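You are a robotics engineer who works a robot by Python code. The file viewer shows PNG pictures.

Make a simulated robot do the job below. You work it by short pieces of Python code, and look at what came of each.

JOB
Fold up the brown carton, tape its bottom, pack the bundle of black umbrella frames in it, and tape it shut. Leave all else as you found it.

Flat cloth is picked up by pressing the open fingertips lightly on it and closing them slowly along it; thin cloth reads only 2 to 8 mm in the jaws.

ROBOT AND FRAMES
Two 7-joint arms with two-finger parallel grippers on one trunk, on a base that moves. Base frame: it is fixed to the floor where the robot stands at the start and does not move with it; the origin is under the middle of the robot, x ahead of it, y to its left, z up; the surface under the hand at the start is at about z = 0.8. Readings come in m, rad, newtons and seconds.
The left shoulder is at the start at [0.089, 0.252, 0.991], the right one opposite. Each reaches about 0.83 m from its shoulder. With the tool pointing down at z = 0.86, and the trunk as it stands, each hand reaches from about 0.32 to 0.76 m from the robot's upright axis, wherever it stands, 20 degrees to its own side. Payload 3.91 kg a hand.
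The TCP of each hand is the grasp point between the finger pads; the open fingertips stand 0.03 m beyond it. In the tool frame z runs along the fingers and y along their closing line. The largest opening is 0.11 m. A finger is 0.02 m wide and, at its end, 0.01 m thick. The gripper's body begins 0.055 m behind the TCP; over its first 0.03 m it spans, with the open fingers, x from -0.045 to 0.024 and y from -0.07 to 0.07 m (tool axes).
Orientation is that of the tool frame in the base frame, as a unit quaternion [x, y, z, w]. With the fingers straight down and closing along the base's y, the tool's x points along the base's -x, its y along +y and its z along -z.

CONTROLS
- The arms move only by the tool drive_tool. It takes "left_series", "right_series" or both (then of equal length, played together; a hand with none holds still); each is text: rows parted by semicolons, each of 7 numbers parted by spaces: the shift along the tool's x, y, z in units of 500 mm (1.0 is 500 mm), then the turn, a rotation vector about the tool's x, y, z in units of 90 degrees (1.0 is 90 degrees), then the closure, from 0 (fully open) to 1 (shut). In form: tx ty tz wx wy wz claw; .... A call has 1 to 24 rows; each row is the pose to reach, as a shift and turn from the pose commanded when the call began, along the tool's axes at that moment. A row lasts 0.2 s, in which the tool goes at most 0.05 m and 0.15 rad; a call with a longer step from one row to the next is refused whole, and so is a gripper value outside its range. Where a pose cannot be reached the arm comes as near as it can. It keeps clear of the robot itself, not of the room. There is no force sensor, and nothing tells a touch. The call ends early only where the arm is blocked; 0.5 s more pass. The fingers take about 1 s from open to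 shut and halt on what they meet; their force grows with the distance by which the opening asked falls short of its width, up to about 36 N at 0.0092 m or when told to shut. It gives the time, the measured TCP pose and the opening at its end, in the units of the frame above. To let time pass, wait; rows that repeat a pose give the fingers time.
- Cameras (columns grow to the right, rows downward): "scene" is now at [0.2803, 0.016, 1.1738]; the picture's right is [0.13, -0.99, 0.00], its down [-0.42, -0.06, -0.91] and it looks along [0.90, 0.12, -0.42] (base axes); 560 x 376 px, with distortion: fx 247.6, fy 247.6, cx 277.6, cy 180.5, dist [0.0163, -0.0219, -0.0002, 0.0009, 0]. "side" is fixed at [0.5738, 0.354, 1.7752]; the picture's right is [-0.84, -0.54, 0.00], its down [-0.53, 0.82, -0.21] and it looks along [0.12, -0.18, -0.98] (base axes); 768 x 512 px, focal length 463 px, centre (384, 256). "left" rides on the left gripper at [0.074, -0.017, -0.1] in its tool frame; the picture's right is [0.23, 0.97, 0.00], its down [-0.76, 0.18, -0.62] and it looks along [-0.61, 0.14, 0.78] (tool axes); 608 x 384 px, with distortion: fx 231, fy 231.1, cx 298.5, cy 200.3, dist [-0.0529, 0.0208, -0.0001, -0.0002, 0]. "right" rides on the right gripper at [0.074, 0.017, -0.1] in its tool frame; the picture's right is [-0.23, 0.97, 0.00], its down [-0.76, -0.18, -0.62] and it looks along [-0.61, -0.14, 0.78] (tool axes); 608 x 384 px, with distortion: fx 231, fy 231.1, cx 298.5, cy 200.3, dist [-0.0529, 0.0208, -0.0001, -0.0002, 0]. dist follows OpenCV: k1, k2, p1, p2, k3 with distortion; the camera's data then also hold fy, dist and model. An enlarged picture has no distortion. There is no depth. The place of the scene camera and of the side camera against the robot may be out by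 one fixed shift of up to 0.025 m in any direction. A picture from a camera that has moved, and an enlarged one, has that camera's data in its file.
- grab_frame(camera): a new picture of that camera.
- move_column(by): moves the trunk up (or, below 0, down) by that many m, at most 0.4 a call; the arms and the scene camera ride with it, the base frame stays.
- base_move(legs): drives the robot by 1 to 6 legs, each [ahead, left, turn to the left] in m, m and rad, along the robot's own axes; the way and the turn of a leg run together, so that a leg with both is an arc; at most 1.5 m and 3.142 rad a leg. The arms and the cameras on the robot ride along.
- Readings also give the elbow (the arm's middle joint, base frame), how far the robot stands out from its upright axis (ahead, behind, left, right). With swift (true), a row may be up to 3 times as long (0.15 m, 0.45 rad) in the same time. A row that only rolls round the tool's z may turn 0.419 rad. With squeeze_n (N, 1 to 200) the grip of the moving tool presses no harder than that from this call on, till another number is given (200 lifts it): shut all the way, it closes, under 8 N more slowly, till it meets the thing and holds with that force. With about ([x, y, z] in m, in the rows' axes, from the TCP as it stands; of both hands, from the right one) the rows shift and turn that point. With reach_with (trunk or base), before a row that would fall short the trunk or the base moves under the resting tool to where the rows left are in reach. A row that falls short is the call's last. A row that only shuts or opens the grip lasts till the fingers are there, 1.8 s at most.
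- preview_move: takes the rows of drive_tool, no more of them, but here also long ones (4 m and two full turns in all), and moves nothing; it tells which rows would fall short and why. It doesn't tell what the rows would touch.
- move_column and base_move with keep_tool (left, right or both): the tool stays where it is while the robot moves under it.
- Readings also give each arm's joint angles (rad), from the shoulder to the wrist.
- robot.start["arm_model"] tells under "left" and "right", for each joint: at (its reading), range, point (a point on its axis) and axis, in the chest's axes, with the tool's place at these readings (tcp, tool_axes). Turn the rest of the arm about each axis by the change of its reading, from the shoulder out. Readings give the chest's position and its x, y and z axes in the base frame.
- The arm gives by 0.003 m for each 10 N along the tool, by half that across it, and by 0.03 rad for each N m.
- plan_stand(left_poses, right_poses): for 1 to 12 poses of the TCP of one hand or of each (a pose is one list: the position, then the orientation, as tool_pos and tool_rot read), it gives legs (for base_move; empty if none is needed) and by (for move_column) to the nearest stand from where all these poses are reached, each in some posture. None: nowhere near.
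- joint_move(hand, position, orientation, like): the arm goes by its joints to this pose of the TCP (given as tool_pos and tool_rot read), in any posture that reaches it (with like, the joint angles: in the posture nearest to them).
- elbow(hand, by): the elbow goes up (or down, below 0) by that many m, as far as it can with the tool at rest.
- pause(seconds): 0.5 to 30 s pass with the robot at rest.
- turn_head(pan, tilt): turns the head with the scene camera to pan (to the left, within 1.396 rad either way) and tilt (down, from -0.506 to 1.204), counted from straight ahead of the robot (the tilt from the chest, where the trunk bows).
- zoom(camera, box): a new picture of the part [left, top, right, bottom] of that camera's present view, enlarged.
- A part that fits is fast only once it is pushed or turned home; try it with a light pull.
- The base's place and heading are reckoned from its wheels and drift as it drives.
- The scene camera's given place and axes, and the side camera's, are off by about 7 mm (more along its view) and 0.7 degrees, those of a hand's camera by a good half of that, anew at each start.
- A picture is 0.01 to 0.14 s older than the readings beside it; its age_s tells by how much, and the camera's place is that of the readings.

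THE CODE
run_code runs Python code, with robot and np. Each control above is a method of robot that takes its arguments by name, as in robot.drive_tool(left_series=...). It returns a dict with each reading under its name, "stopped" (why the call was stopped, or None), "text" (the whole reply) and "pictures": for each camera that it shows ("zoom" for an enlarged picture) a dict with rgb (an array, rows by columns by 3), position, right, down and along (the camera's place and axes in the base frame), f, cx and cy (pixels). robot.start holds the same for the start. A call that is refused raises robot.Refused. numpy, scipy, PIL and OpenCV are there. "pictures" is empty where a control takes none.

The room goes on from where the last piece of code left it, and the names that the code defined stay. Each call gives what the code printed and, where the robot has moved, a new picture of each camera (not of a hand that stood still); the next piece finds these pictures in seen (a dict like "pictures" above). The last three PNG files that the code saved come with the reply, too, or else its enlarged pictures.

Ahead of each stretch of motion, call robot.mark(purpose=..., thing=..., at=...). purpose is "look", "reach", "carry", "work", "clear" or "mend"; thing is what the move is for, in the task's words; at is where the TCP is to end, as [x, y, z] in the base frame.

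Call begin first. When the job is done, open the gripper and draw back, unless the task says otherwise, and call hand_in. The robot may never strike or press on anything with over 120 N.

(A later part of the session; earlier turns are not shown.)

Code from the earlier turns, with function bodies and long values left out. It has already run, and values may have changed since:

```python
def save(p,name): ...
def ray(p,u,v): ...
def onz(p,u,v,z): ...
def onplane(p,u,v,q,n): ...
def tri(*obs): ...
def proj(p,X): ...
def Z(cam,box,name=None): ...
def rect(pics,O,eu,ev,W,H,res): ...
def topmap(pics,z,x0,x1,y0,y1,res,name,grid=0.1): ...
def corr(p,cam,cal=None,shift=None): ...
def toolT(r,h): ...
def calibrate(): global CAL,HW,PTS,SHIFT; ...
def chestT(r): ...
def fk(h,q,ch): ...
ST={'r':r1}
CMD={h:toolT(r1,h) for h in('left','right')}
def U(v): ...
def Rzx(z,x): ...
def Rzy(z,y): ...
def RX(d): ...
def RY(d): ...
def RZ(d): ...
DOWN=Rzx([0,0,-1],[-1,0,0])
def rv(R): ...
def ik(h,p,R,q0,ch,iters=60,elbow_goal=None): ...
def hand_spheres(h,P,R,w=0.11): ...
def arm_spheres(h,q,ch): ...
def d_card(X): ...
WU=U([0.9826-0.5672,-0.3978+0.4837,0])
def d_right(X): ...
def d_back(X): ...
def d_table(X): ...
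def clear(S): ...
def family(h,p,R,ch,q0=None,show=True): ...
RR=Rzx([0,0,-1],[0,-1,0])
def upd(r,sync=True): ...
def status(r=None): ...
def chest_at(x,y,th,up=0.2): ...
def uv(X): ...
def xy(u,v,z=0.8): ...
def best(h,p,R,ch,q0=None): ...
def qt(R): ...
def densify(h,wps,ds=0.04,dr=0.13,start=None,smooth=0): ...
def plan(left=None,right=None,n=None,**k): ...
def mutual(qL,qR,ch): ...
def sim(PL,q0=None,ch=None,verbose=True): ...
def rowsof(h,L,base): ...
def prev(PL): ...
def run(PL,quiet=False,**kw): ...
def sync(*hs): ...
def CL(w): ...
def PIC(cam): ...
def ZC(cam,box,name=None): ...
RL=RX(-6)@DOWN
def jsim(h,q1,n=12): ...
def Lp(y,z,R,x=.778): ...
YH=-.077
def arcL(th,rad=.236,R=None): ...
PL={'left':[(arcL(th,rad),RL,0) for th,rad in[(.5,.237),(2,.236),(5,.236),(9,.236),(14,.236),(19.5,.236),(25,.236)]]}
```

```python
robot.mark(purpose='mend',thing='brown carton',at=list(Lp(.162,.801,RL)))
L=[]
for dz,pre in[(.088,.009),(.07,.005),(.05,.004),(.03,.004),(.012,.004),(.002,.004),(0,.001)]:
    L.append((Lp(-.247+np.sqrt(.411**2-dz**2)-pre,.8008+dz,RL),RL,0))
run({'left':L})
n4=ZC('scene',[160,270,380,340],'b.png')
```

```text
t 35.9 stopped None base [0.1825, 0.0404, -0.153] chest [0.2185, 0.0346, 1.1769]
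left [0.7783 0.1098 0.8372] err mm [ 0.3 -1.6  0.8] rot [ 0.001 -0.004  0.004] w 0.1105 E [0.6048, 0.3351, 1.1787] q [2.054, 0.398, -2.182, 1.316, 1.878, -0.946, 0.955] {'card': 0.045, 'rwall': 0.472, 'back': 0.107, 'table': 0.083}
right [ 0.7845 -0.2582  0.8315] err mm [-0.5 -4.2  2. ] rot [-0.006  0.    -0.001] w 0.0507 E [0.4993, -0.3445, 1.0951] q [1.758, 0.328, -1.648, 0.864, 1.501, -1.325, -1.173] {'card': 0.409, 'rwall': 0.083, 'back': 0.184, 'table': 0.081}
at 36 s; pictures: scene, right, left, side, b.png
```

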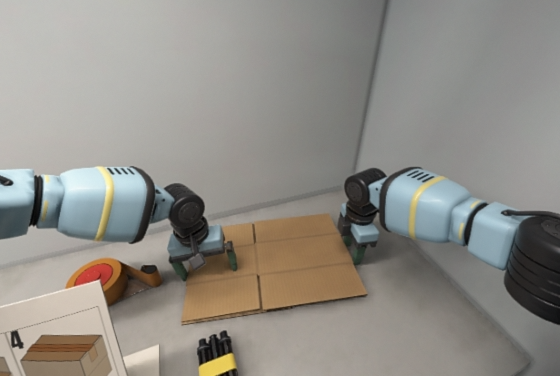

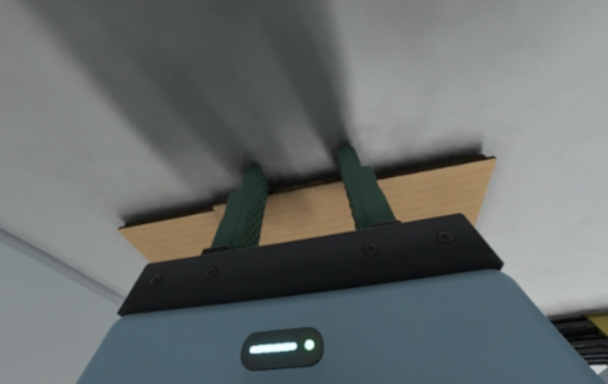

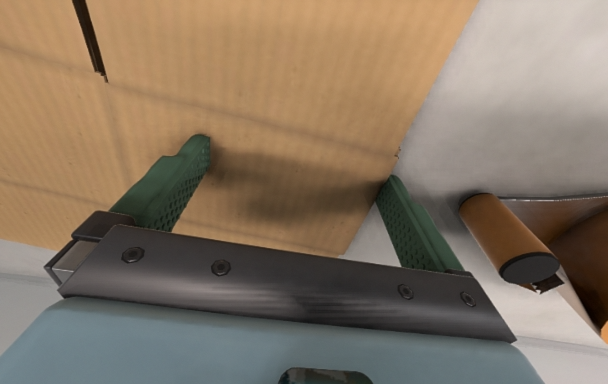

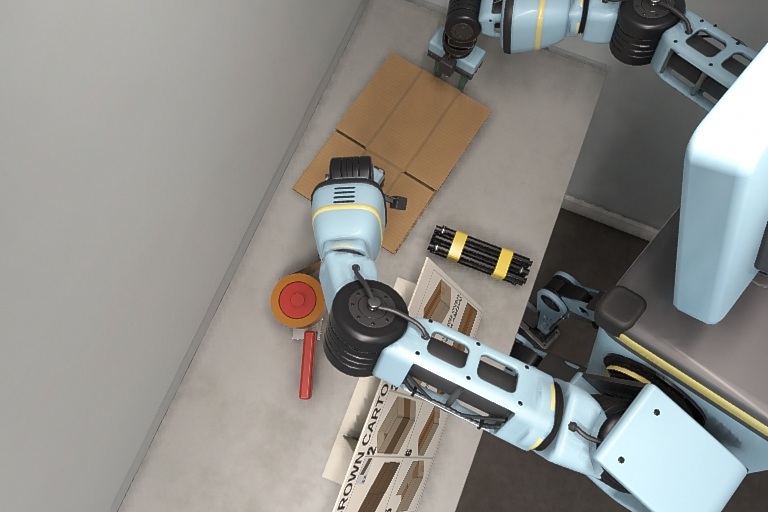

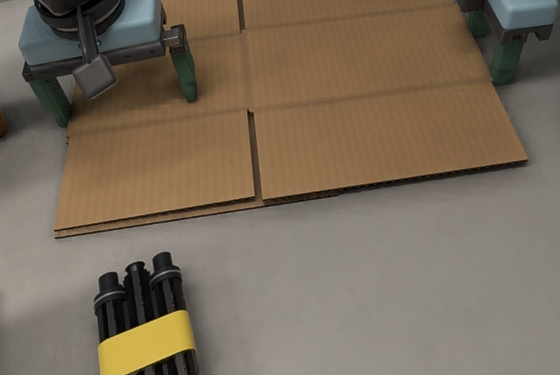

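```python
def RP(p): p=np.radians(p);return Rzx([np.cos(p),0,-np.sin(p)],[0,-1,0])
def Rtip(X,R,w): return np.array(X,float)-R@np.array([0,w/2,.03])
CMD['right']=(CMD['right'][0]+np.array([-.0006,-.0015,.0009]),CMD['right'][1])  # undo the offset taken in at the last sync
CMD['left']=(CMD['left'][0]+np.array([0,-.0007,0]),CMD['left'][1])
robot.mark(purpose='reach',thing='brown carton',at=list(Rtip([.655,-.17,.803],RP(78),.1)))
PL=plan(left=[(CMD['left'][0]+[0,.005,.002],RL,None,.01),(CMD['left'][0]+[0,.003,.022],RX(-3)@DOWN,None,.012),([.778,.085,.852],DOWN,None,.012),([.778,.085,.834],DOWN,None,.006)],
 right=[(CMD['right'][0]+[0,-.008,.004],RR,None,.012),([.77,-.262,.865],RR),(Rtip([.652,-.17,.835],RP(78),.1),RP(78),CL(.1)),(Rtip([.655,-.17,.806],RP(78),.1),RP(78),None,.015)],smooth=.4)
sim(PL);run(PL)
n3=ZC('right',[300,90,500,230],'a.png');n4=ZC('scene',[250,260,380,345],'b.png')
```

```text
sim left rows 8 ikerr 0.000 {'card': (0.039, 7), 'rwall': (0.438, 5), 'back': (0.106, 0), 'table': (0.087, 7)} q [ 2.05  0.27 -2.2   1.23  1.88 -1.03  1.  ] E [0.61 0.3  1.17]
sim right rows 8 ikerr 0.000 {'card': (0.284, 5), 'rwall': (0.033, 4), 'back': (0.188, 0), 'table': (0.087, 7)} q [ 1.79  0.52 -1.72  1.63  1.2  -1.23 -0.53] E [ 0.47 -0.4   1.11]
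mutual 0.132
t 38.6 stopped None base [0.1825, 0.0404, -0.153] chest [0.2189, 0.0341, 1.1765]
left [0.7795 0.0854 0.8404] err mm [1.5 0.4 6.4] rot [-0.02  -0.002  0.   ] w 0.1091 E [0.6089, 0.3019, 1.1765] q [2.051, 0.297, -2.171, 1.243, 1.862, -1.035, 1.002] {'card': 0.041, 'rwall': 0.44, 'back': 0.113, 'table': 0.092}
right [ 0.6985 -0.172   0.8458] err mm [ 0.8 -2.   0.1] rot [ 0.002 -0.002 -0.003] w 0.0996 E [0.4716, -0.4039, 1.1053] q [1.785, 0.529, -1.714, 1.628, 1.199, -1.227, -0.539] {'card': 0.291, 'rwall': 0.036, 'back': 0.267, 'table': 0.086}
at 39 s; pictures: scene, right, left, side, a.png, b.png
```

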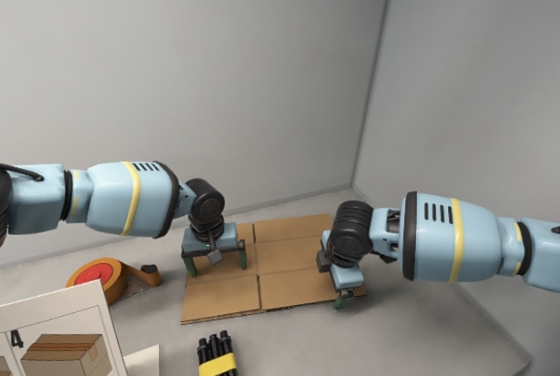

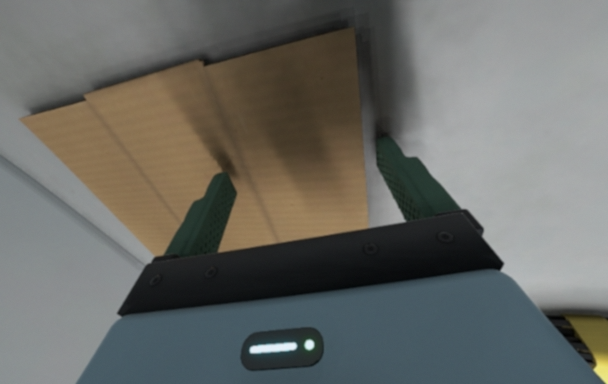

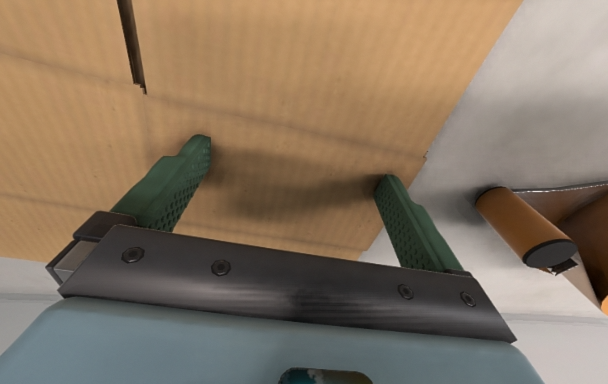

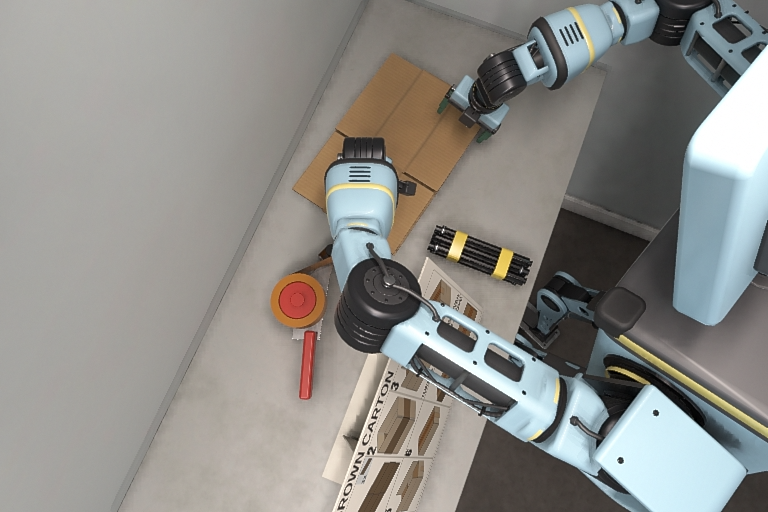

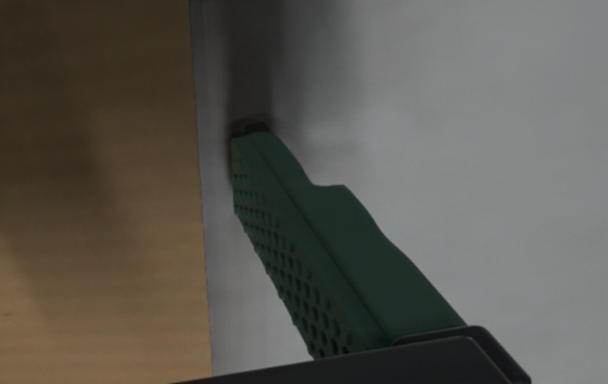

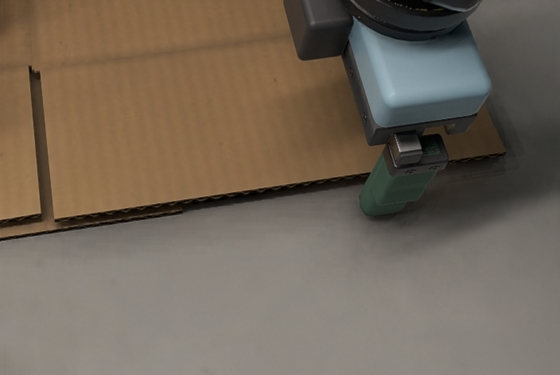

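```python
print(onz(n3,190,0,.812),onz(n3,213,372,.812))
c=corr(seen['right'],'right');print(onz(c,353,28,.812),onz(c,204,64,.812),onz(c,85,95,.812),onz(c,23,118,.812))
P,R=toolT(ST['r'],'right');print(P+R@np.array([0,.0498,.03]),proj(n3,P+R@np.array([.0095,.0498,.03])))
```

```text
[ 0.6638 -0.2164  0.812 ] [ 0.664  -0.1098  0.812 ]
[ 0.6647 -0.2436  0.812 ] [ 0.7482 -0.2455  0.812 ] [ 0.8513 -0.2477  0.812 ] [ 0.9338 -0.244   0.812 ]
[ 0.6561 -0.1718  0.806 ] [[233.9908 143.6612]]
at 39 s; pictures: none, as the robot has not moved
```

```python
def peel(phi,p,s,pre,w=.1):
    R=RP(p);f=np.radians(phi);E=np.array([.748-.084*np.cos(f),-.17,.8095+.084*np.sin(f)])
    return (Rtip(E+s*R[:,2]-pre*R[:,1],R,w),R,CL(w))
robot.mark(purpose='work',thing='brown carton',at=list(peel(28,56,.01,.002)[0]))
L=[peel(0,78,.0065,-.003),peel(0,78,.0065,.002),peel(1,78,.0065,.003),peel(5,77,.0065,.003),peel(10,74,.0065,.003),peel(16,69,.007,.003),peel(22,63,.008,.003),peel(28,56,.011,.002)]
PL={'right':L,'left':[(np.array([.778,.085,.836]),DOWN,0)]*len(L)}
sim(PL);run(PL)
n4=ZC('scene',[220,240,400,360],'b.png')
```

```text
sim right rows 8 ikerr 0.000 {'card': (0.274, 7), 'rwall': (0.013, 7), 'back': (0.255, 2), 'table': (0.083, 0)} q [ 1.82  0.63 -1.73  1.9   0.77 -1.17 -0.25] E [ 0.45 -0.43  1.12]
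sim left rows 8 ikerr 0.000 {'card': (0.039, 0), 'rwall': (0.438, 0), 'back': (0.114, 0), 'table': (0.089, 0)} q [ 2.05  0.28 -2.18  1.23  1.86 -1.04  1.01] E [0.61 0.3  1.17]
mutual 0.130
t 41.3 stopped None base [0.1825, 0.0404, -0.153] chest [0.2199, 0.0337, 1.1774]
left [0.7819 0.0849 0.8409] err mm [ 3.9 -0.1  4.9] rot [-0.016 -0.01   0.014] w 0.1097 E [0.6111, 0.3008, 1.1794] q [2.053, 0.291, -2.175, 1.241, 1.855, -1.03, 1.021] {'card': 0.043, 'rwall': 0.438, 'back': 0.112, 'table': 0.093}
right [ 0.7063 -0.1709  0.8929] err mm [-0.  -0.9 -0.9] rot [ 0.004 -0.002  0.001] w 0.0996 E [0.45, -0.4293, 1.1146] q [1.81, 0.632, -1.726, 1.899, 0.768, -1.169, -0.25] {'card': 0.275, 'rwall': 0.012, 'back': 0.291, 'table': 0.105}
at 41 s; pictures: scene, right, side, b.png
```

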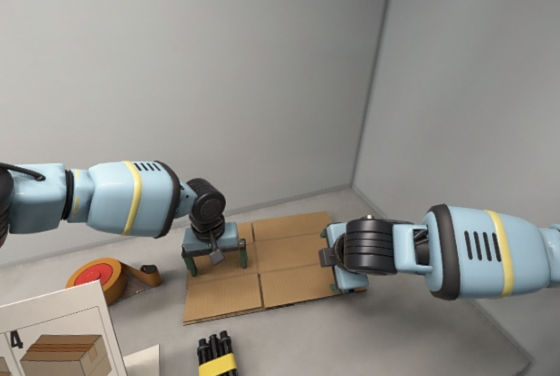

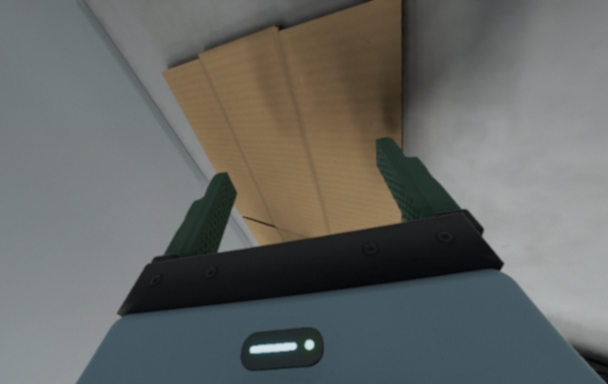

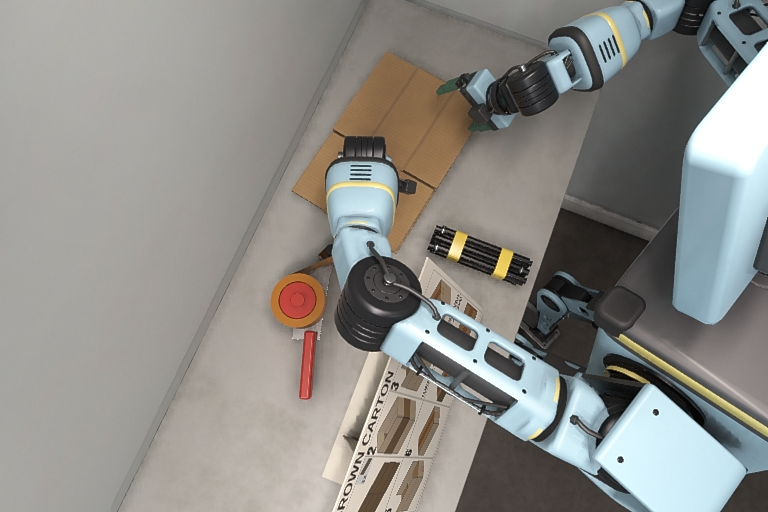

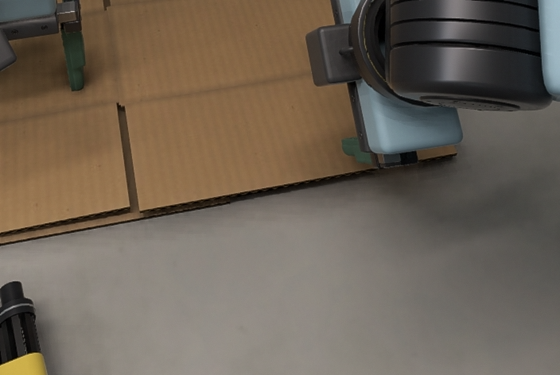

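```python
c=corr(seen['right'],'right')
for uv_ in[(402,10),(402,130),(277,27),(200,54),(164,72),(329,230)]: print(onz(c,*uv_,.812))
n3=ZC('scene',[250,280,350,320],'a.png')
ch=chestT(ST['r']);R45=RP(43)
pr=Rtip([.645,-.115,.845],R45,.04)
F=family('right',pr,R45,ch)
```

```text
[ 0.6756 -0.2423  0.812 ]
[ 0.6735 -0.1742  0.812 ]
[ 0.7612 -0.2502  0.812 ]
[ 0.8625 -0.2473  0.812 ]
[ 0.9462 -0.2403  0.812 ]
[ 0.7548 -0.0394  0.812 ]
  -90 err 0.000 0.00 q [ 0.48 -0.04 -0.49  2.17 -0.24 -1.46 -1.31] E [ 0.25 -0.2   0.84] {'card': 0.203, 'rwall': 0.266, 'back': 0.369, 'table': 0.067}
  -60 err 0.000 0.00 q [ 0.75  0.32 -0.81  2.16 -0.06 -1.53 -0.84] E [ 0.31 -0.32  0.87] {'card': 0.203, 'rwall': 0.149, 'back': 0.369, 'table': 0.073}
  -30 err 0.000 0.00 q [ 1.18  0.55 -1.27  2.16  0.14 -1.51 -0.36] E [ 0.39 -0.4   0.96] {'card': 0.203, 'rwall': 0.057, 'back': 0.369, 'table': 0.073}
  0 err 0.000 0.00 q [ 1.7   0.56 -1.82  2.16  0.31 -1.41  0.1 ] E [ 0.46 -0.41  1.08] {'card': 0.203, 'rwall': 0.03, 'back': 0.369, 'table': 0.073}
  30 err 0.000 0.00 q [ 2.13  0.35 -2.3   2.16  0.41 -1.24  0.56] E [ 0.5  -0.36  1.2 ] {'card': 0.203, 'rwall': 0.073, 'back': 0.369, 'table': 0.073}
  60 err 0.000 0.00 q [ 2.36  0.08 -2.57  2.16  0.43 -1.08  0.93] E [ 0.51 -0.28  1.27] {'card': 0.203, 'rwall': 0.15, 'back': 0.369, 'table': 0.073}
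at 41 s; pictures: a.png
```

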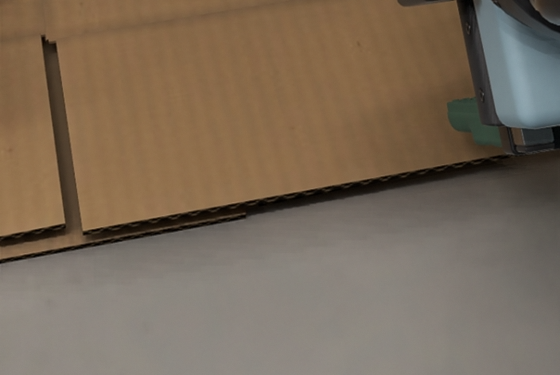

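```python
R43=RZ(1.7)@RP(43)
pr=Rtip([.650,-.12,.835],R43,.1)
F=family('right',pr,R43,ch,show=False);qr=ik('right',pr,R43,.6*F[1][0]+.4*F[2][0],ch)[0];jsim('right',qr,6)
robot.mark(purpose='mend',thing='brown carton',at=list(Rtip([.664,-.12,.805],R43,.04)))
r=robot.joint_move(hand='right',position=list(pr),orientation=qt(R43),like=[float(x) for x in qr]);ST['r']=r;CMD['right']=(pr,R43);status()
PL=plan(right=[(Rtip([.660,-.12,.815],R43,.04),R43,CL(.04),.012),(Rtip([.663,-.12,.8035],R43,.04),R43,None,.006)],left=[([.779,.085,.8345],RX(-2)@DOWN)])
sim(PL);run(PL)
n3=ZC('right',[270,100,420,200],'a.png')
P,R=toolT(ST['r'],'right');print('tip',P+R@np.array([0,ST['r']['right_gripper_width']/2,.03]))
```

```text
0.0 [ 0.7079 -0.1705  0.8935] {'card': 0.275, 'rwall': 0.012, 'back': 0.291, 'table': 0.105} 0.146
0.2 [ 0.6966 -0.1306  0.8888] {'card': 0.239, 'rwall': 0.026, 'back': 0.301, 'table': 0.096} 0.125
0.4 [ 0.6866 -0.1035  0.8901] {'card': 0.214, 'rwall': 0.042, 'back': 0.312, 'table': 0.093} 0.109
0.6 [ 0.6786 -0.0918  0.8938] {'card': 0.201, 'rwall': 0.06, 'back': 0.323, 'table': 0.091} 0.103
0.8 [ 0.6714 -0.0972  0.8957] {'card': 0.201, 'rwall': 0.081, 'back': 0.333, 'table': 0.09} 0.111
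1.0 [ 0.6622 -0.1196  0.892 ] {'card': 0.213, 'rwall': 0.104, 'back': 0.346, 'table': 0.085} 0.131
t 43.8 stopped None base [0.1825, 0.0404, -0.153] chest [0.2198, 0.0337, 1.1774]
left [0.7817 0.085  0.8409] err mm [3.7 0.  4.9] rot [-0.016 -0.01   0.014] w 0.1097 E [0.6111, 0.3008, 1.1794] q [2.053, 0.291, -2.175, 1.241, 1.855, -1.03, 1.021] {'card': 0.042, 'rwall': 0.438, 'back': 0.112, 'table': 0.093}
right [ 0.6625 -0.12    0.8912] err mm [ 0.3 -0.4 -0.8] rot [ 0.004  0.002 -0.   ] w 0.0996 E [0.3569, -0.362, 0.9117] q [0.956, 0.426, -0.927, 2.108, 0.105, -1.497, -0.702] {'card': 0.215, 'rwall': 0.102, 'back': 0.345, 'table': 0.085}
sim left rows 6 ikerr 0.000 {'card': (0.04, 0), 'rwall': (0.439, 0), 'back': (0.112, 5), 'table': (0.086, 4)} q [ 2.04  0.3  -2.17  1.24  1.86 -1.02  1.  ] E [0.61 0.3  1.17]
sim right rows 6 ikerr 0.000 {'card': (0.211, 3), 'rwall': (0.102, 0), 'back': (0.349, 0), 'table': (0.031, 5)} q [ 0.87  0.45 -0.98  2.04  0.01 -1.36 -0.66] E [ 0.33 -0.36  0.9 ]
mutual 0.131
t 45.3 stopped None base [0.1824, 0.0404, -0.153] chest [0.2163, 0.0349, 1.1776]
left [0.7814 0.0849 0.8392] err mm [ 2.4 -0.1  4.7] rot [-0.001 -0.014  0.006] w 0.1096 E [0.6122, 0.3017, 1.1767] q [2.044, 0.302, -2.166, 1.239, 1.854, -1.018, 1.004] {'card': 0.04, 'rwall': 0.441, 'back': 0.113, 'table': 0.091}
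right [ 0.6523 -0.1203  0.8432] err mm [-2.4 -0.1  4.6] rot [ 0.003 -0.005 -0.005] w 0.039 E [0.3312, -0.3623, 0.8989] q [0.869, 0.449, -0.972, 2.046, 0.012, -1.368, -0.661] {'card': 0.211, 'rwall': 0.106, 'back': 0.357, 'table': 0.034}
tip [ 0.6611 -0.12    0.8085]
at 45 s; pictures: scene, right, side, a.png
```

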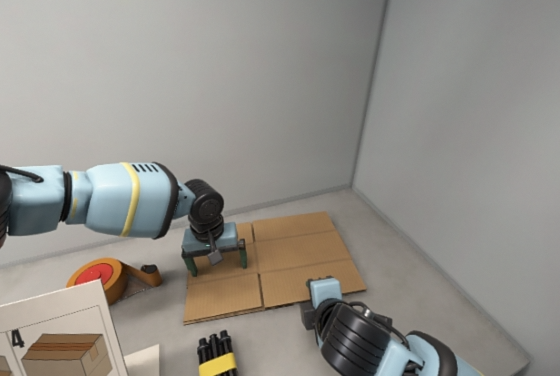

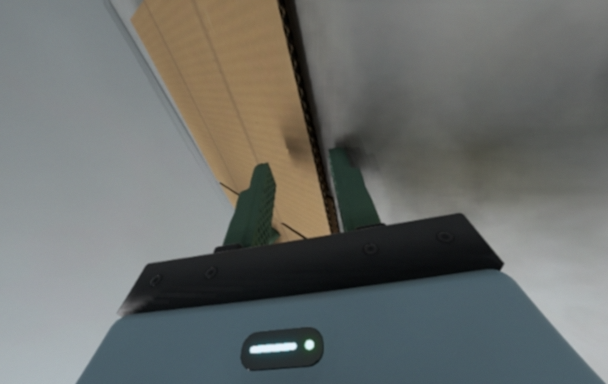

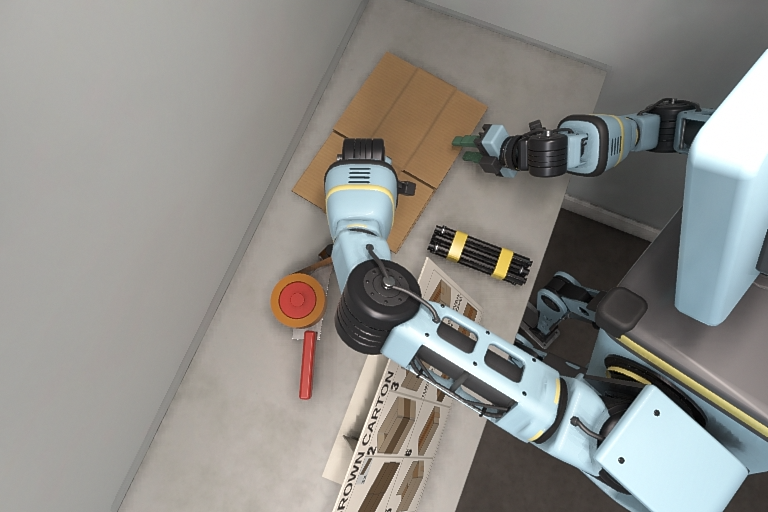

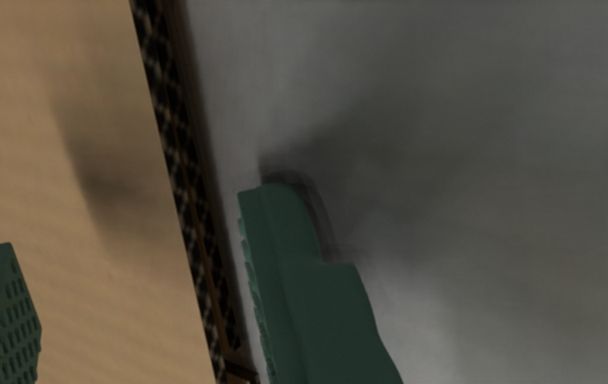

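```python
print(onz(n3,130,0,.8122),onz(n3,210,383,.8122))
e0=onz(n3,130,0,.8122);e1_=onz(n3,210,383,.8122);XL=float(np.interp(-.12,[e0[1],e1_[1]],[e0[0],e1_[0]]));print(XL)
XL=0.672 if abs(XL-.672)>.004 else (XL+.672)/2
def peel(phi,p,s,pre,w=.04,y=-.12):
    R=RP(p);f=np.radians(phi);E=np.array([.084-.084*np.cos(f),y+.12,.084*np.sin(f)])
    X=RZ(1.7)@(E+s*R[:,2]-pre*R[:,1])+np.array([XL,-.12,.8092]);R=RZ(1.7)@R
    return (Rtip(X,R,w),R,CL(w))
def dx(k,d): return (k[0]+np.array(d),k[1],k[2])
robot.mark(purpose='work',thing='brown carton',at=list(peel(12,52,.003,.004)[0]))
L=[dx(peel(0,49,.003,0),[-.009,0,0]),dx(peel(0,55,.003,0),[-.005,0,-.0005]),dx(peel(0,55,.003,0),[0,0,-.0008]),dx(peel(0,55,.003,0),[.0035,0,-.0008]),dx(peel(0,55,.003,0),[.0045,0,0]),
   dx(peel(3,55,.003,0),[.0045,0,0]),dx(peel(7,54,.003,0),[.005,0,0]),dx(peel(12,52,.003,0),[.005,0,0])]
PL={'right':L};sim(PL);run(PL)
n3=ZC('right',[230,70,430,220],'a.png');n4=ZC('scene',[170,240,400,350],'b.png')
```

```text
[ 0.6739 -0.1642  0.8122] [ 0.6733 -0.0864  0.8122]
0.6735512640079659
sim right rows 8 ikerr 0.000 {'card': (0.215, 0), 'rwall': (0.109, 0), 'back': (0.312, 4), 'table': (0.045, 0)} q [ 1.    0.38 -0.92  1.95  0.24 -1.51 -0.75] E [ 0.37 -0.35  0.92]
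mutual 0.115
t 47.2 stopped None base [0.1825, 0.0404, -0.153] chest [0.2179, 0.0337, 1.1767]
left [0.782  0.0841 0.8394] err mm [ 3.  -0.9  4.9] rot [-0.001 -0.008  0.018] w 0.1097 E [0.6067, 0.3058, 1.1706] q [2.044, 0.302, -2.164, 1.236, 1.859, -1.021, 1.011] {'card': 0.041, 'rwall': 0.44, 'back': 0.111, 'table': 0.09}
right [ 0.6775 -0.1211  0.8575] err mm [-1.2 -1.1 -2.8] rot [-0.006  0.009 -0.003] w 0.0404 E [0.3726, -0.3451, 0.9168] q [0.997, 0.379, -0.918, 1.95, 0.239, -1.524, -0.752] {'card': 0.22, 'rwall': 0.111, 'back': 0.317, 'table': 0.064}
at 47 s; pictures: scene, right, side, a.png, b.png
```

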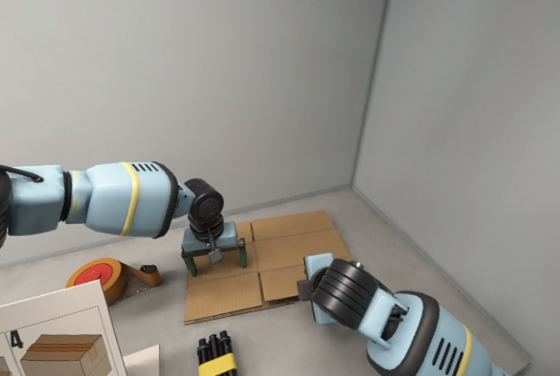

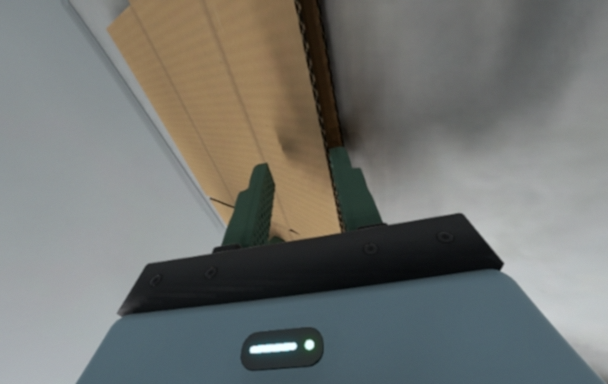

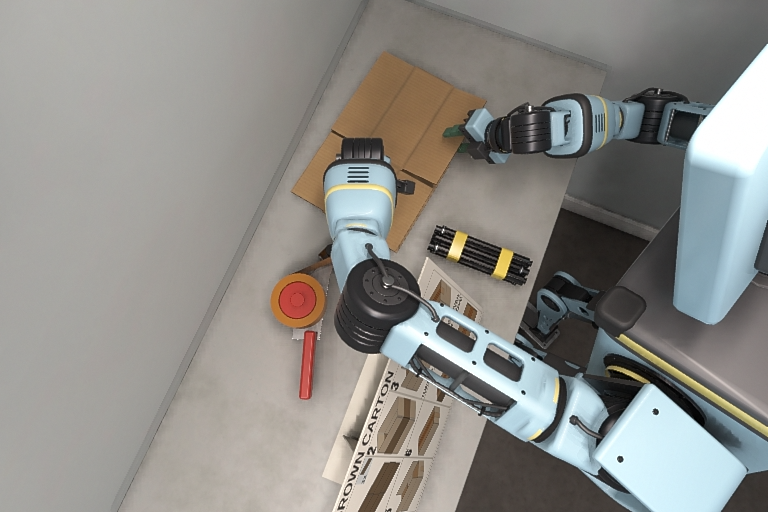

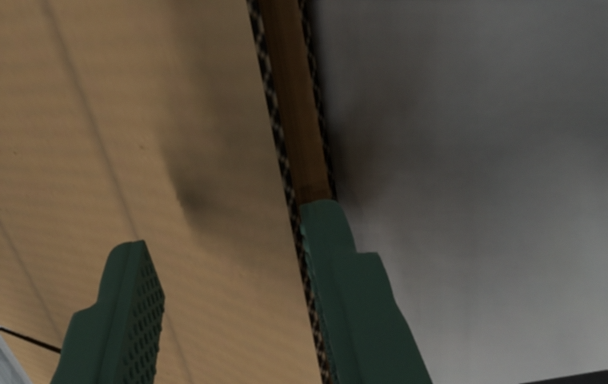

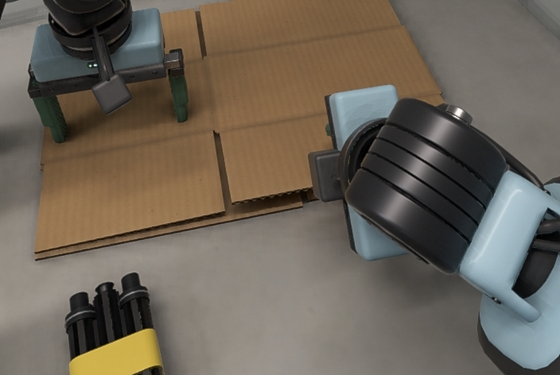

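```python
robot.mark(purpose='work',thing='brown carton',at=list(peel(40,40,.05,0,.003,-.17)[0]))
L=[dx(peel(*a),[d,0,0]) for a,d in[((16,48,.004,0),.005),((21,43,.006,0),.005),((26,39,.011,0),.005),((31,38,.02,0,.04,-.125),.004),((36,38,.032,0,.036,-.14),.004),((39,39,.043,0,.028,-.157),.003),((40,40,.048,0,.018,-.17),.003)]]
PL={'right':L};sim(PL);run(PL)
n3=ZC('right',[200,70,420,230],'a.png')
```

```text
sim right rows 7 ikerr 0.000 {'card': (0.217, 1), 'rwall': (0.081, 6), 'back': (0.307, 6), 'table': (0.046, 6)} q [ 0.97  0.5  -0.9   1.9   0.14 -1.21 -0.74] E [ 0.35 -0.38  0.92]
mutual 0.123
t 49.0 stopped None base [0.1825, 0.0404, -0.153] chest [0.2182, 0.0336, 1.1767]
left [0.7823 0.0837 0.8405] err mm [ 3.3 -1.3  6. ] rot [-0.001 -0.014  0.01 ] w 0.1099 E [0.6105, 0.3026, 1.1728] q [2.044, 0.3, -2.164, 1.236, 1.855, -1.019, 1.007] {'card': 0.041, 'rwall': 0.439, 'back': 0.111, 'table': 0.09}
right [ 0.7161 -0.168   0.8567] err mm [-0.4  0.8 -1.8] rot [ 0.004 -0.001  0.002] w 0.0179 E [0.3511, -0.3828, 0.9212] q [0.965, 0.499, -0.894, 1.904, 0.138, -1.208, -0.738] {'card': 0.274, 'rwall': 0.081, 'back': 0.308, 'table': 0.045}
at 49 s; pictures: scene, right, side, a.png
```

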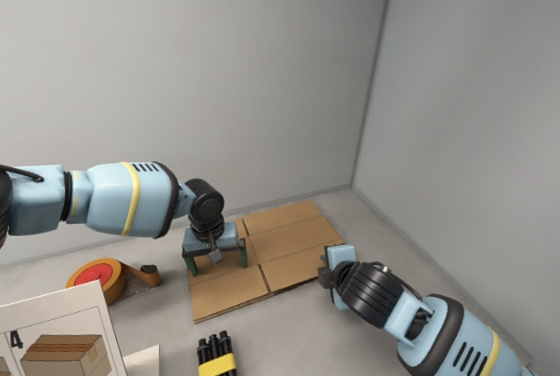

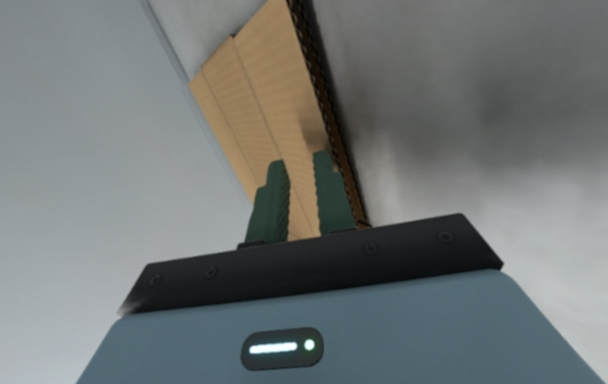

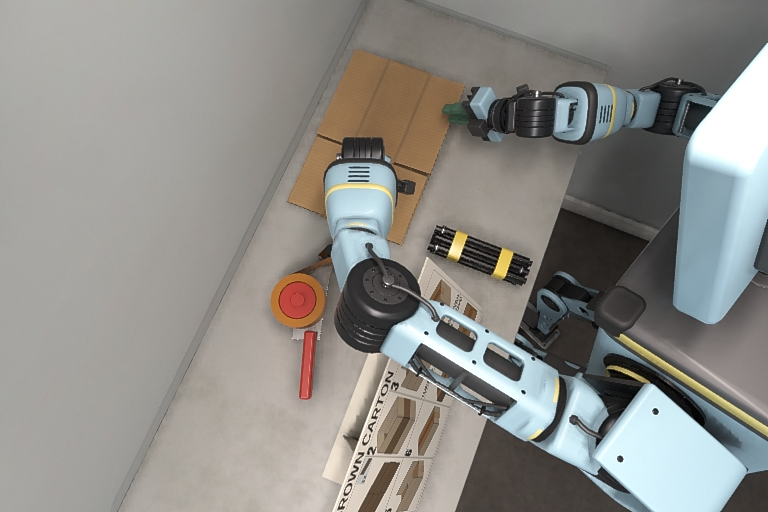

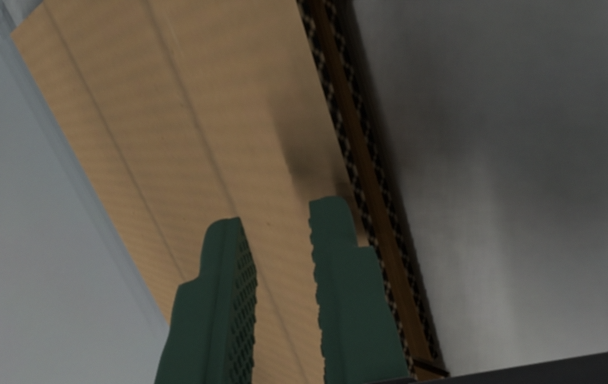

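```python
s1=ZC('side',[275,35,485,255],'a.png');s2=ZC('scene',[180,190,360,330],'b.png');s3=ZC('scene',[245,255,335,305],'c.png')
```

```text
at 49 s; pictures: a.png, b.png, c.png
```

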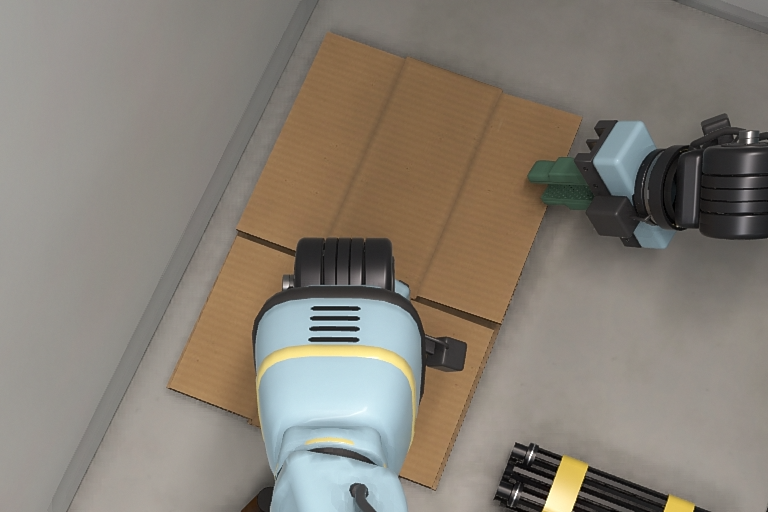

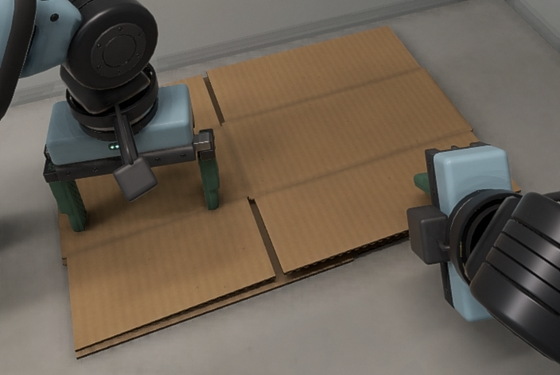

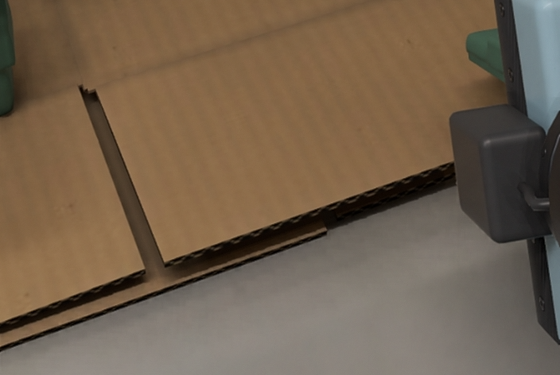

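```python
for n,a,b in[('fr',(331,32),(388,26)),('TLflapL',(499,324),(283,273)),('nl',(436,487),(75,350)),('slot',(416,297),(251,199)),('farslot',(237,229),(207,72)),('wallR near',(502,91),(472,130))]:
    X,e=tri((s1,*a),(s2,*b));print(n,X,uv(X),e)
for n,a,z in[('nr',(582,117),.815),('fl',(168,387),.804),('rim1',(319,2),.801),('rim2',(65,510),.801),('rim top',(303,2),.82)]:
    X=onz(s1,*a,z);print(n,X,uv(X))
for a in[(400,22),(470,5),(150,72),(5,117)]:
    X=onz(s2,*a,.801);print('rim scene',X,uv(X))
s4=ZC('scene',[230,180,370,240],'a.png')
save(PIC('left'),'b.png')
```

```text
fr [ 1.0073 -0.2064  0.8157] [0.5592 0.1825] [0.0011, 0.0011]
TLflapL [ 0.698  -0.0348  0.8183] [0.291  0.4131] [0.0004, 0.0004]
nl [0.6617 0.1291 0.8148] [0.2887 0.581 ] [0.0001, 0.0001]
slot [ 0.7787 -0.0154  0.8142] [0.374  0.4157] [0.001, 0.001]
farslot [0.9631 0.0197 0.8107] [0.5617 0.4128] [0.0005, 0.0005]
wallR near [ 0.8295 -0.2484  0.8119] [0.3765 0.1773] [0.0003, 0.0003]
nr [ 0.7474 -0.266   0.815 ] [0.2926 0.1767]
fl [0.9264 0.1852 0.804 ] [0.5592 0.5823]
rim1 [ 1.0449 -0.2384  0.801 ] [0.5895 0.1435]
rim2 [0.9361 0.3336 0.801 ] [0.5988 0.7257]
rim top [ 1.0488 -0.2179  0.82  ] [0.5975 0.1627]
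rim scene [ 1.0297 -0.2282  0.801 ] [0.5767 0.1565]
rim scene [ 1.0505 -0.33    0.801 ] [0.5765 0.0527]
rim scene [0.984  0.0868 0.801 ] [0.5958 0.4743]
rim scene [0.9356 0.2403 0.801 ] [0.5794 0.6344]
at 49 s; pictures: a.png, b.png
```

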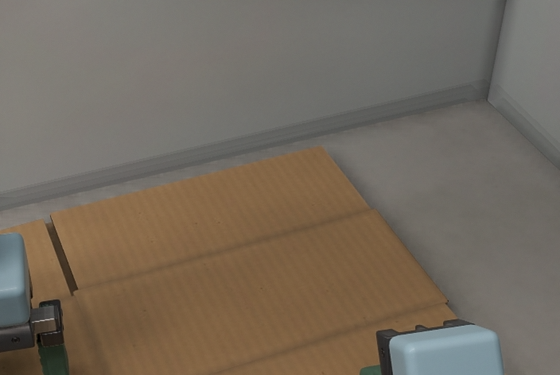

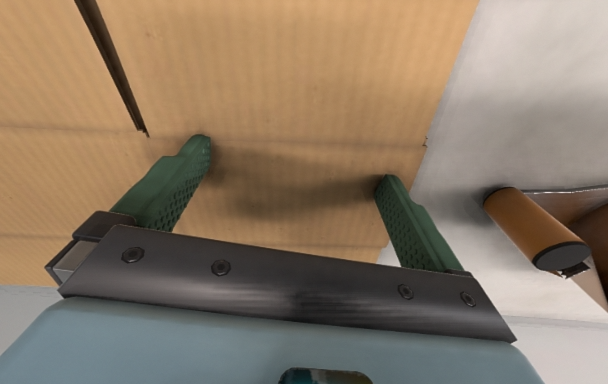

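```python
YAW=11.7
def RPT(p): return RZ(YAW)@RP(p)
Rl=RY(-10)@RX(-2)@DOWN
tip0=CMD['left'][0]+CMD['left'][1]@np.array([0,0,.03])
tip1=tip0+0.040*WU+np.array([.002,0,.0012])
robot.mark(purpose='mend',thing='brown carton',at=list(tip1-Rl@np.array([0,0,.03])))
PL=plan(left=[(tip1-Rl@np.array([0,0,.03]),Rl,None,.008)],right=[(Rtip(xy(.298,.265,.838),RPT(48),.04),RPT(48),CL(.04))])
sim(PL);run(PL)
s1=ZC('side',[265,30,485,255],'a.png');n3=ZC('right',[200,40,440,230],'b.png')
```

```text
sim left rows 5 ikerr 0.000 {'card': (0.04, 0), 'rwall': (0.441, 0), 'back': (0.097, 4), 'table': (0.085, 2)} q [ 2.06  0.3  -2.21  1.23  1.72 -0.9   1.06] E [0.61 0.3  1.18]
sim right rows 5 ikerr 0.000 {'card': (0.279, 0), 'rwall': (0.058, 4), 'back': (0.289, 4), 'table': (0.052, 0)} q [ 1.1   0.55 -0.89  1.84  0.49 -1.22 -0.97] E [ 0.37 -0.4   0.95]
mutual 0.157
t 51.0 stopped None base [0.1825, 0.0404, -0.153] chest [0.2193, 0.0343, 1.1771]
left [0.813  0.0901 0.8411] err mm [-2.  -3.   5.9] rot [0.001 0.    0.003] w 0.1099 E [0.6096, 0.3047, 1.1785] q [2.058, 0.304, -2.197, 1.241, 1.712, -0.915, 1.075] {'card': 0.044, 'rwall': 0.442, 'back': 0.097, 'table': 0.091}
right [ 0.7309 -0.1789  0.8734] err mm [ 1.2  0.6 -0.3] rot [-0.002 -0.003 -0.   ] w 0.0402 E [0.3739, -0.4037, 0.9538] q [1.1, 0.548, -0.89, 1.838, 0.483, -1.213, -0.976] {'card': 0.301, 'rwall': 0.058, 'back': 0.287, 'table': 0.074}
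at 51 s; pictures: scene, right, left, side, a.png, b.png
```

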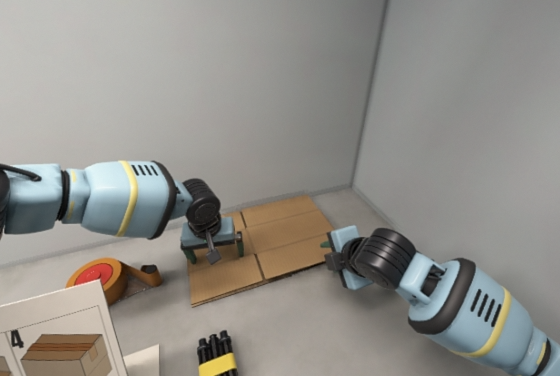

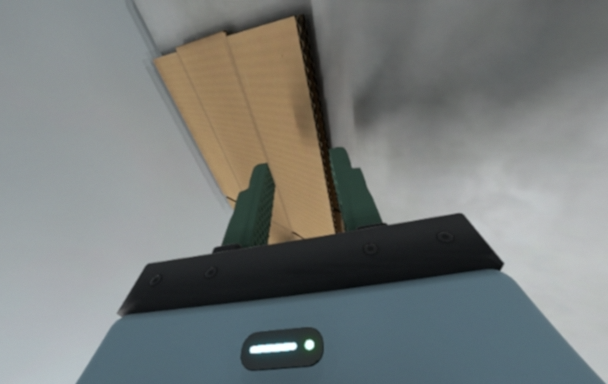

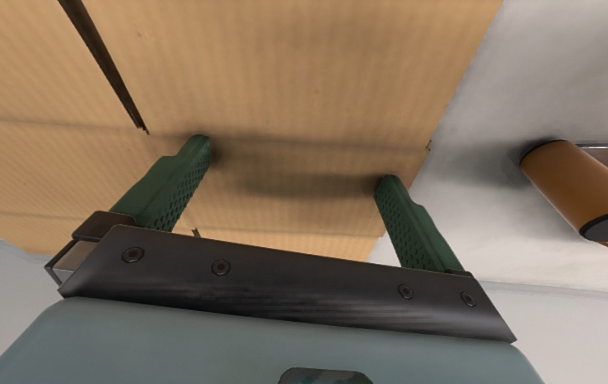

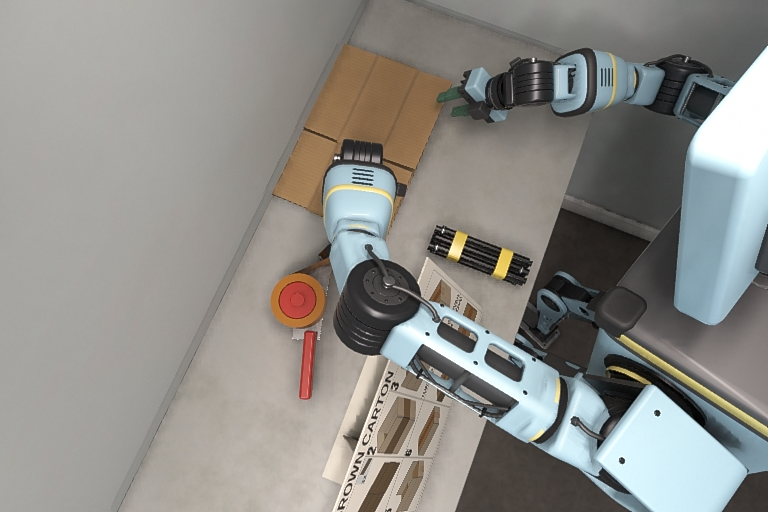

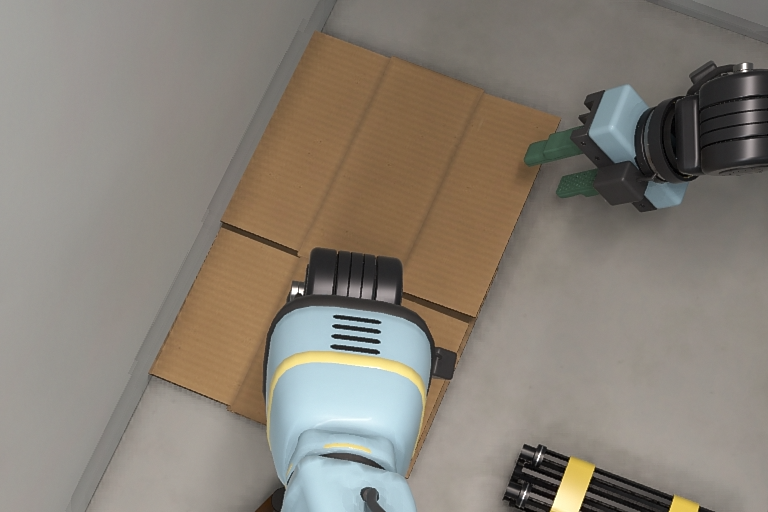

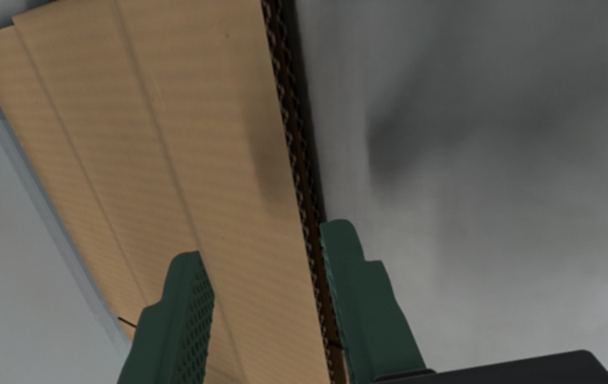

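```python
c=corr(seen['right'],'right')
for n,a,b in[('nr',(560,118),(295,17)),('wallR near',(484,90),(224,32)),('fr',(317,32),(154,60))]:
    X,e=tri((s1,*a),(c,*b));print(n,X,uv(X),e)
for z in(.812,.815,.818):
    print(z,[uv(onz(n3,*a,z)) for a in[(261,0),(297,200),(327,383)]],[uv(onz(s1,*a,z)) for a in[(560,118),(475,318)]])
print(uv(onz(s1,149,375,.804)),uv(onz(s1,222,222,.812)))
s5=ZC('side',[290,35,380,135],'a.png');s6=ZC('right',[110,10,260,230],'b.png')
```

```text
nr [ 0.7757 -0.2551  0.8188] [0.3225 0.1817] [0.0001, 0.0001]
wallR near [ 0.8584 -0.2429  0.8136] [0.406  0.1769] [0.0002, 0.0002]
fr [ 1.0388 -0.204   0.8135] [0.5906 0.1784] [0.0001, 0.0001]
0.812 [array([0.329 , 0.1926]), array([0.3298, 0.2602]), array([0.3334, 0.3701])] [array([0.3231, 0.1772]), array([0.3249, 0.412 ])]
0.815 [array([0.3262, 0.1924]), array([0.3271, 0.2584]), array([0.3305, 0.3658])] [array([0.3228, 0.1792]), array([0.3246, 0.4133])]
0.818 [array([0.3235, 0.1922]), array([0.3243, 0.2567]), array([0.3276, 0.3614])] [array([0.3225, 0.1812]), array([0.3243, 0.4145])]
[0.5972 0.5812] [0.5947 0.4106]
at 51 s; pictures: a.png, b.png
```

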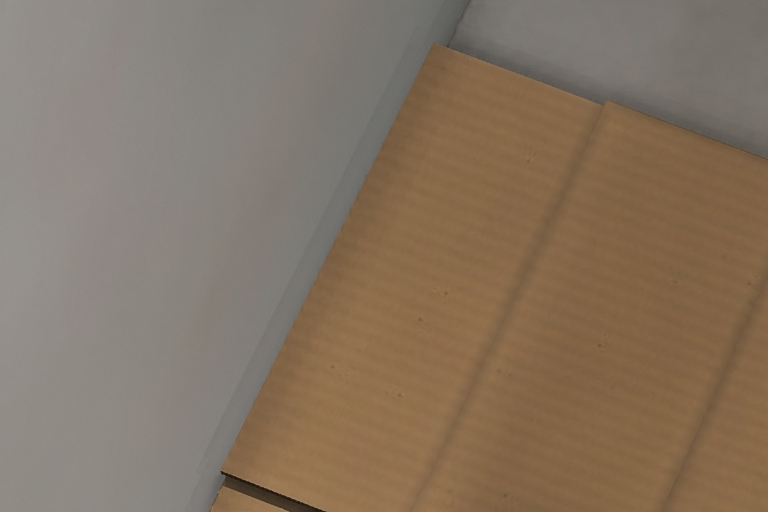

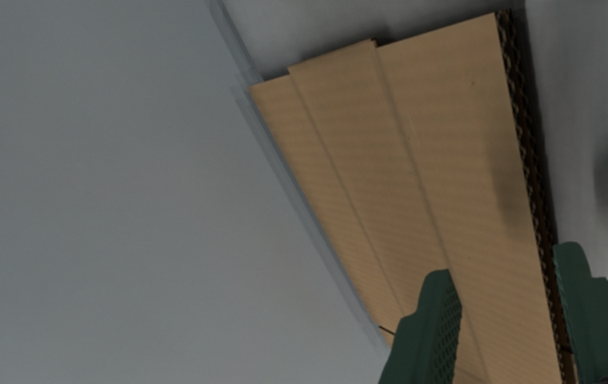

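```python
R48=RPT(48)
def K(u,z,p=48,w=.04,v=.265): return (Rtip(xy(u,v,z),RPT(p),w),RPT(p),CL(w))
def tipnow(h='right',s=1):
    P,R=toolT(ST['r'],h);X=P+R@np.array([0,s*ST['r'][h+'_gripper_width']/2,.03]);return np.append(uv(X),X[2])
robot.mark(purpose='work',thing='brown carton',at=list(K(.348,.809)[0]))
L=[K(.306,.822),K(.316,.811),K(.324,.809),K(.332,.809),K(.339,.809),K(.345,.809),K(.349,.809)]
PL={'right':L};sim(PL);run(PL);print(tipnow())
s1=ZC('side',[265,30,485,255],'a.png');n3=ZC('right',[200,40,440,230],'b.png')
```

```text
sim right rows 7 ikerr 0.000 {'card': (0.303, 0), 'rwall': (0.063, 0), 'back': (0.238, 6), 'table': (0.045, 2)} q [ 1.15  0.43 -0.92  1.58  0.48 -1.1  -1.04] E [ 0.4  -0.37  0.95]
mutual 0.151
t 52.7 stopped None base [0.1825, 0.0404, -0.153] chest [0.2191, 0.0342, 1.1772]
left [0.817  0.0921 0.8399] err mm [ 2.  -1.   4.7] rot [ 0.001 -0.007  0.019] w 0.11 E [0.6096, 0.3047, 1.1785] q [2.058, 0.304, -2.201, 1.236, 1.707, -0.909, 1.091] {'card': 0.045, 'rwall': 0.443, 'back': 0.095, 'table': 0.09}
right [ 0.778  -0.172   0.8445] err mm [-1.6 -2.8 -0.2] rot [-0.011  0.002 -0.002] w 0.0403 E [0.4015, -0.3719, 0.9519] q [1.155, 0.436, -0.92, 1.585, 0.48, -1.103, -1.047] {'card': 0.314, 'rwall': 0.083, 'back': 0.238, 'table': 0.045}
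[0.3465 0.2622 0.8087]
at 53 s; pictures: scene, right, side, a.png, b.png
```

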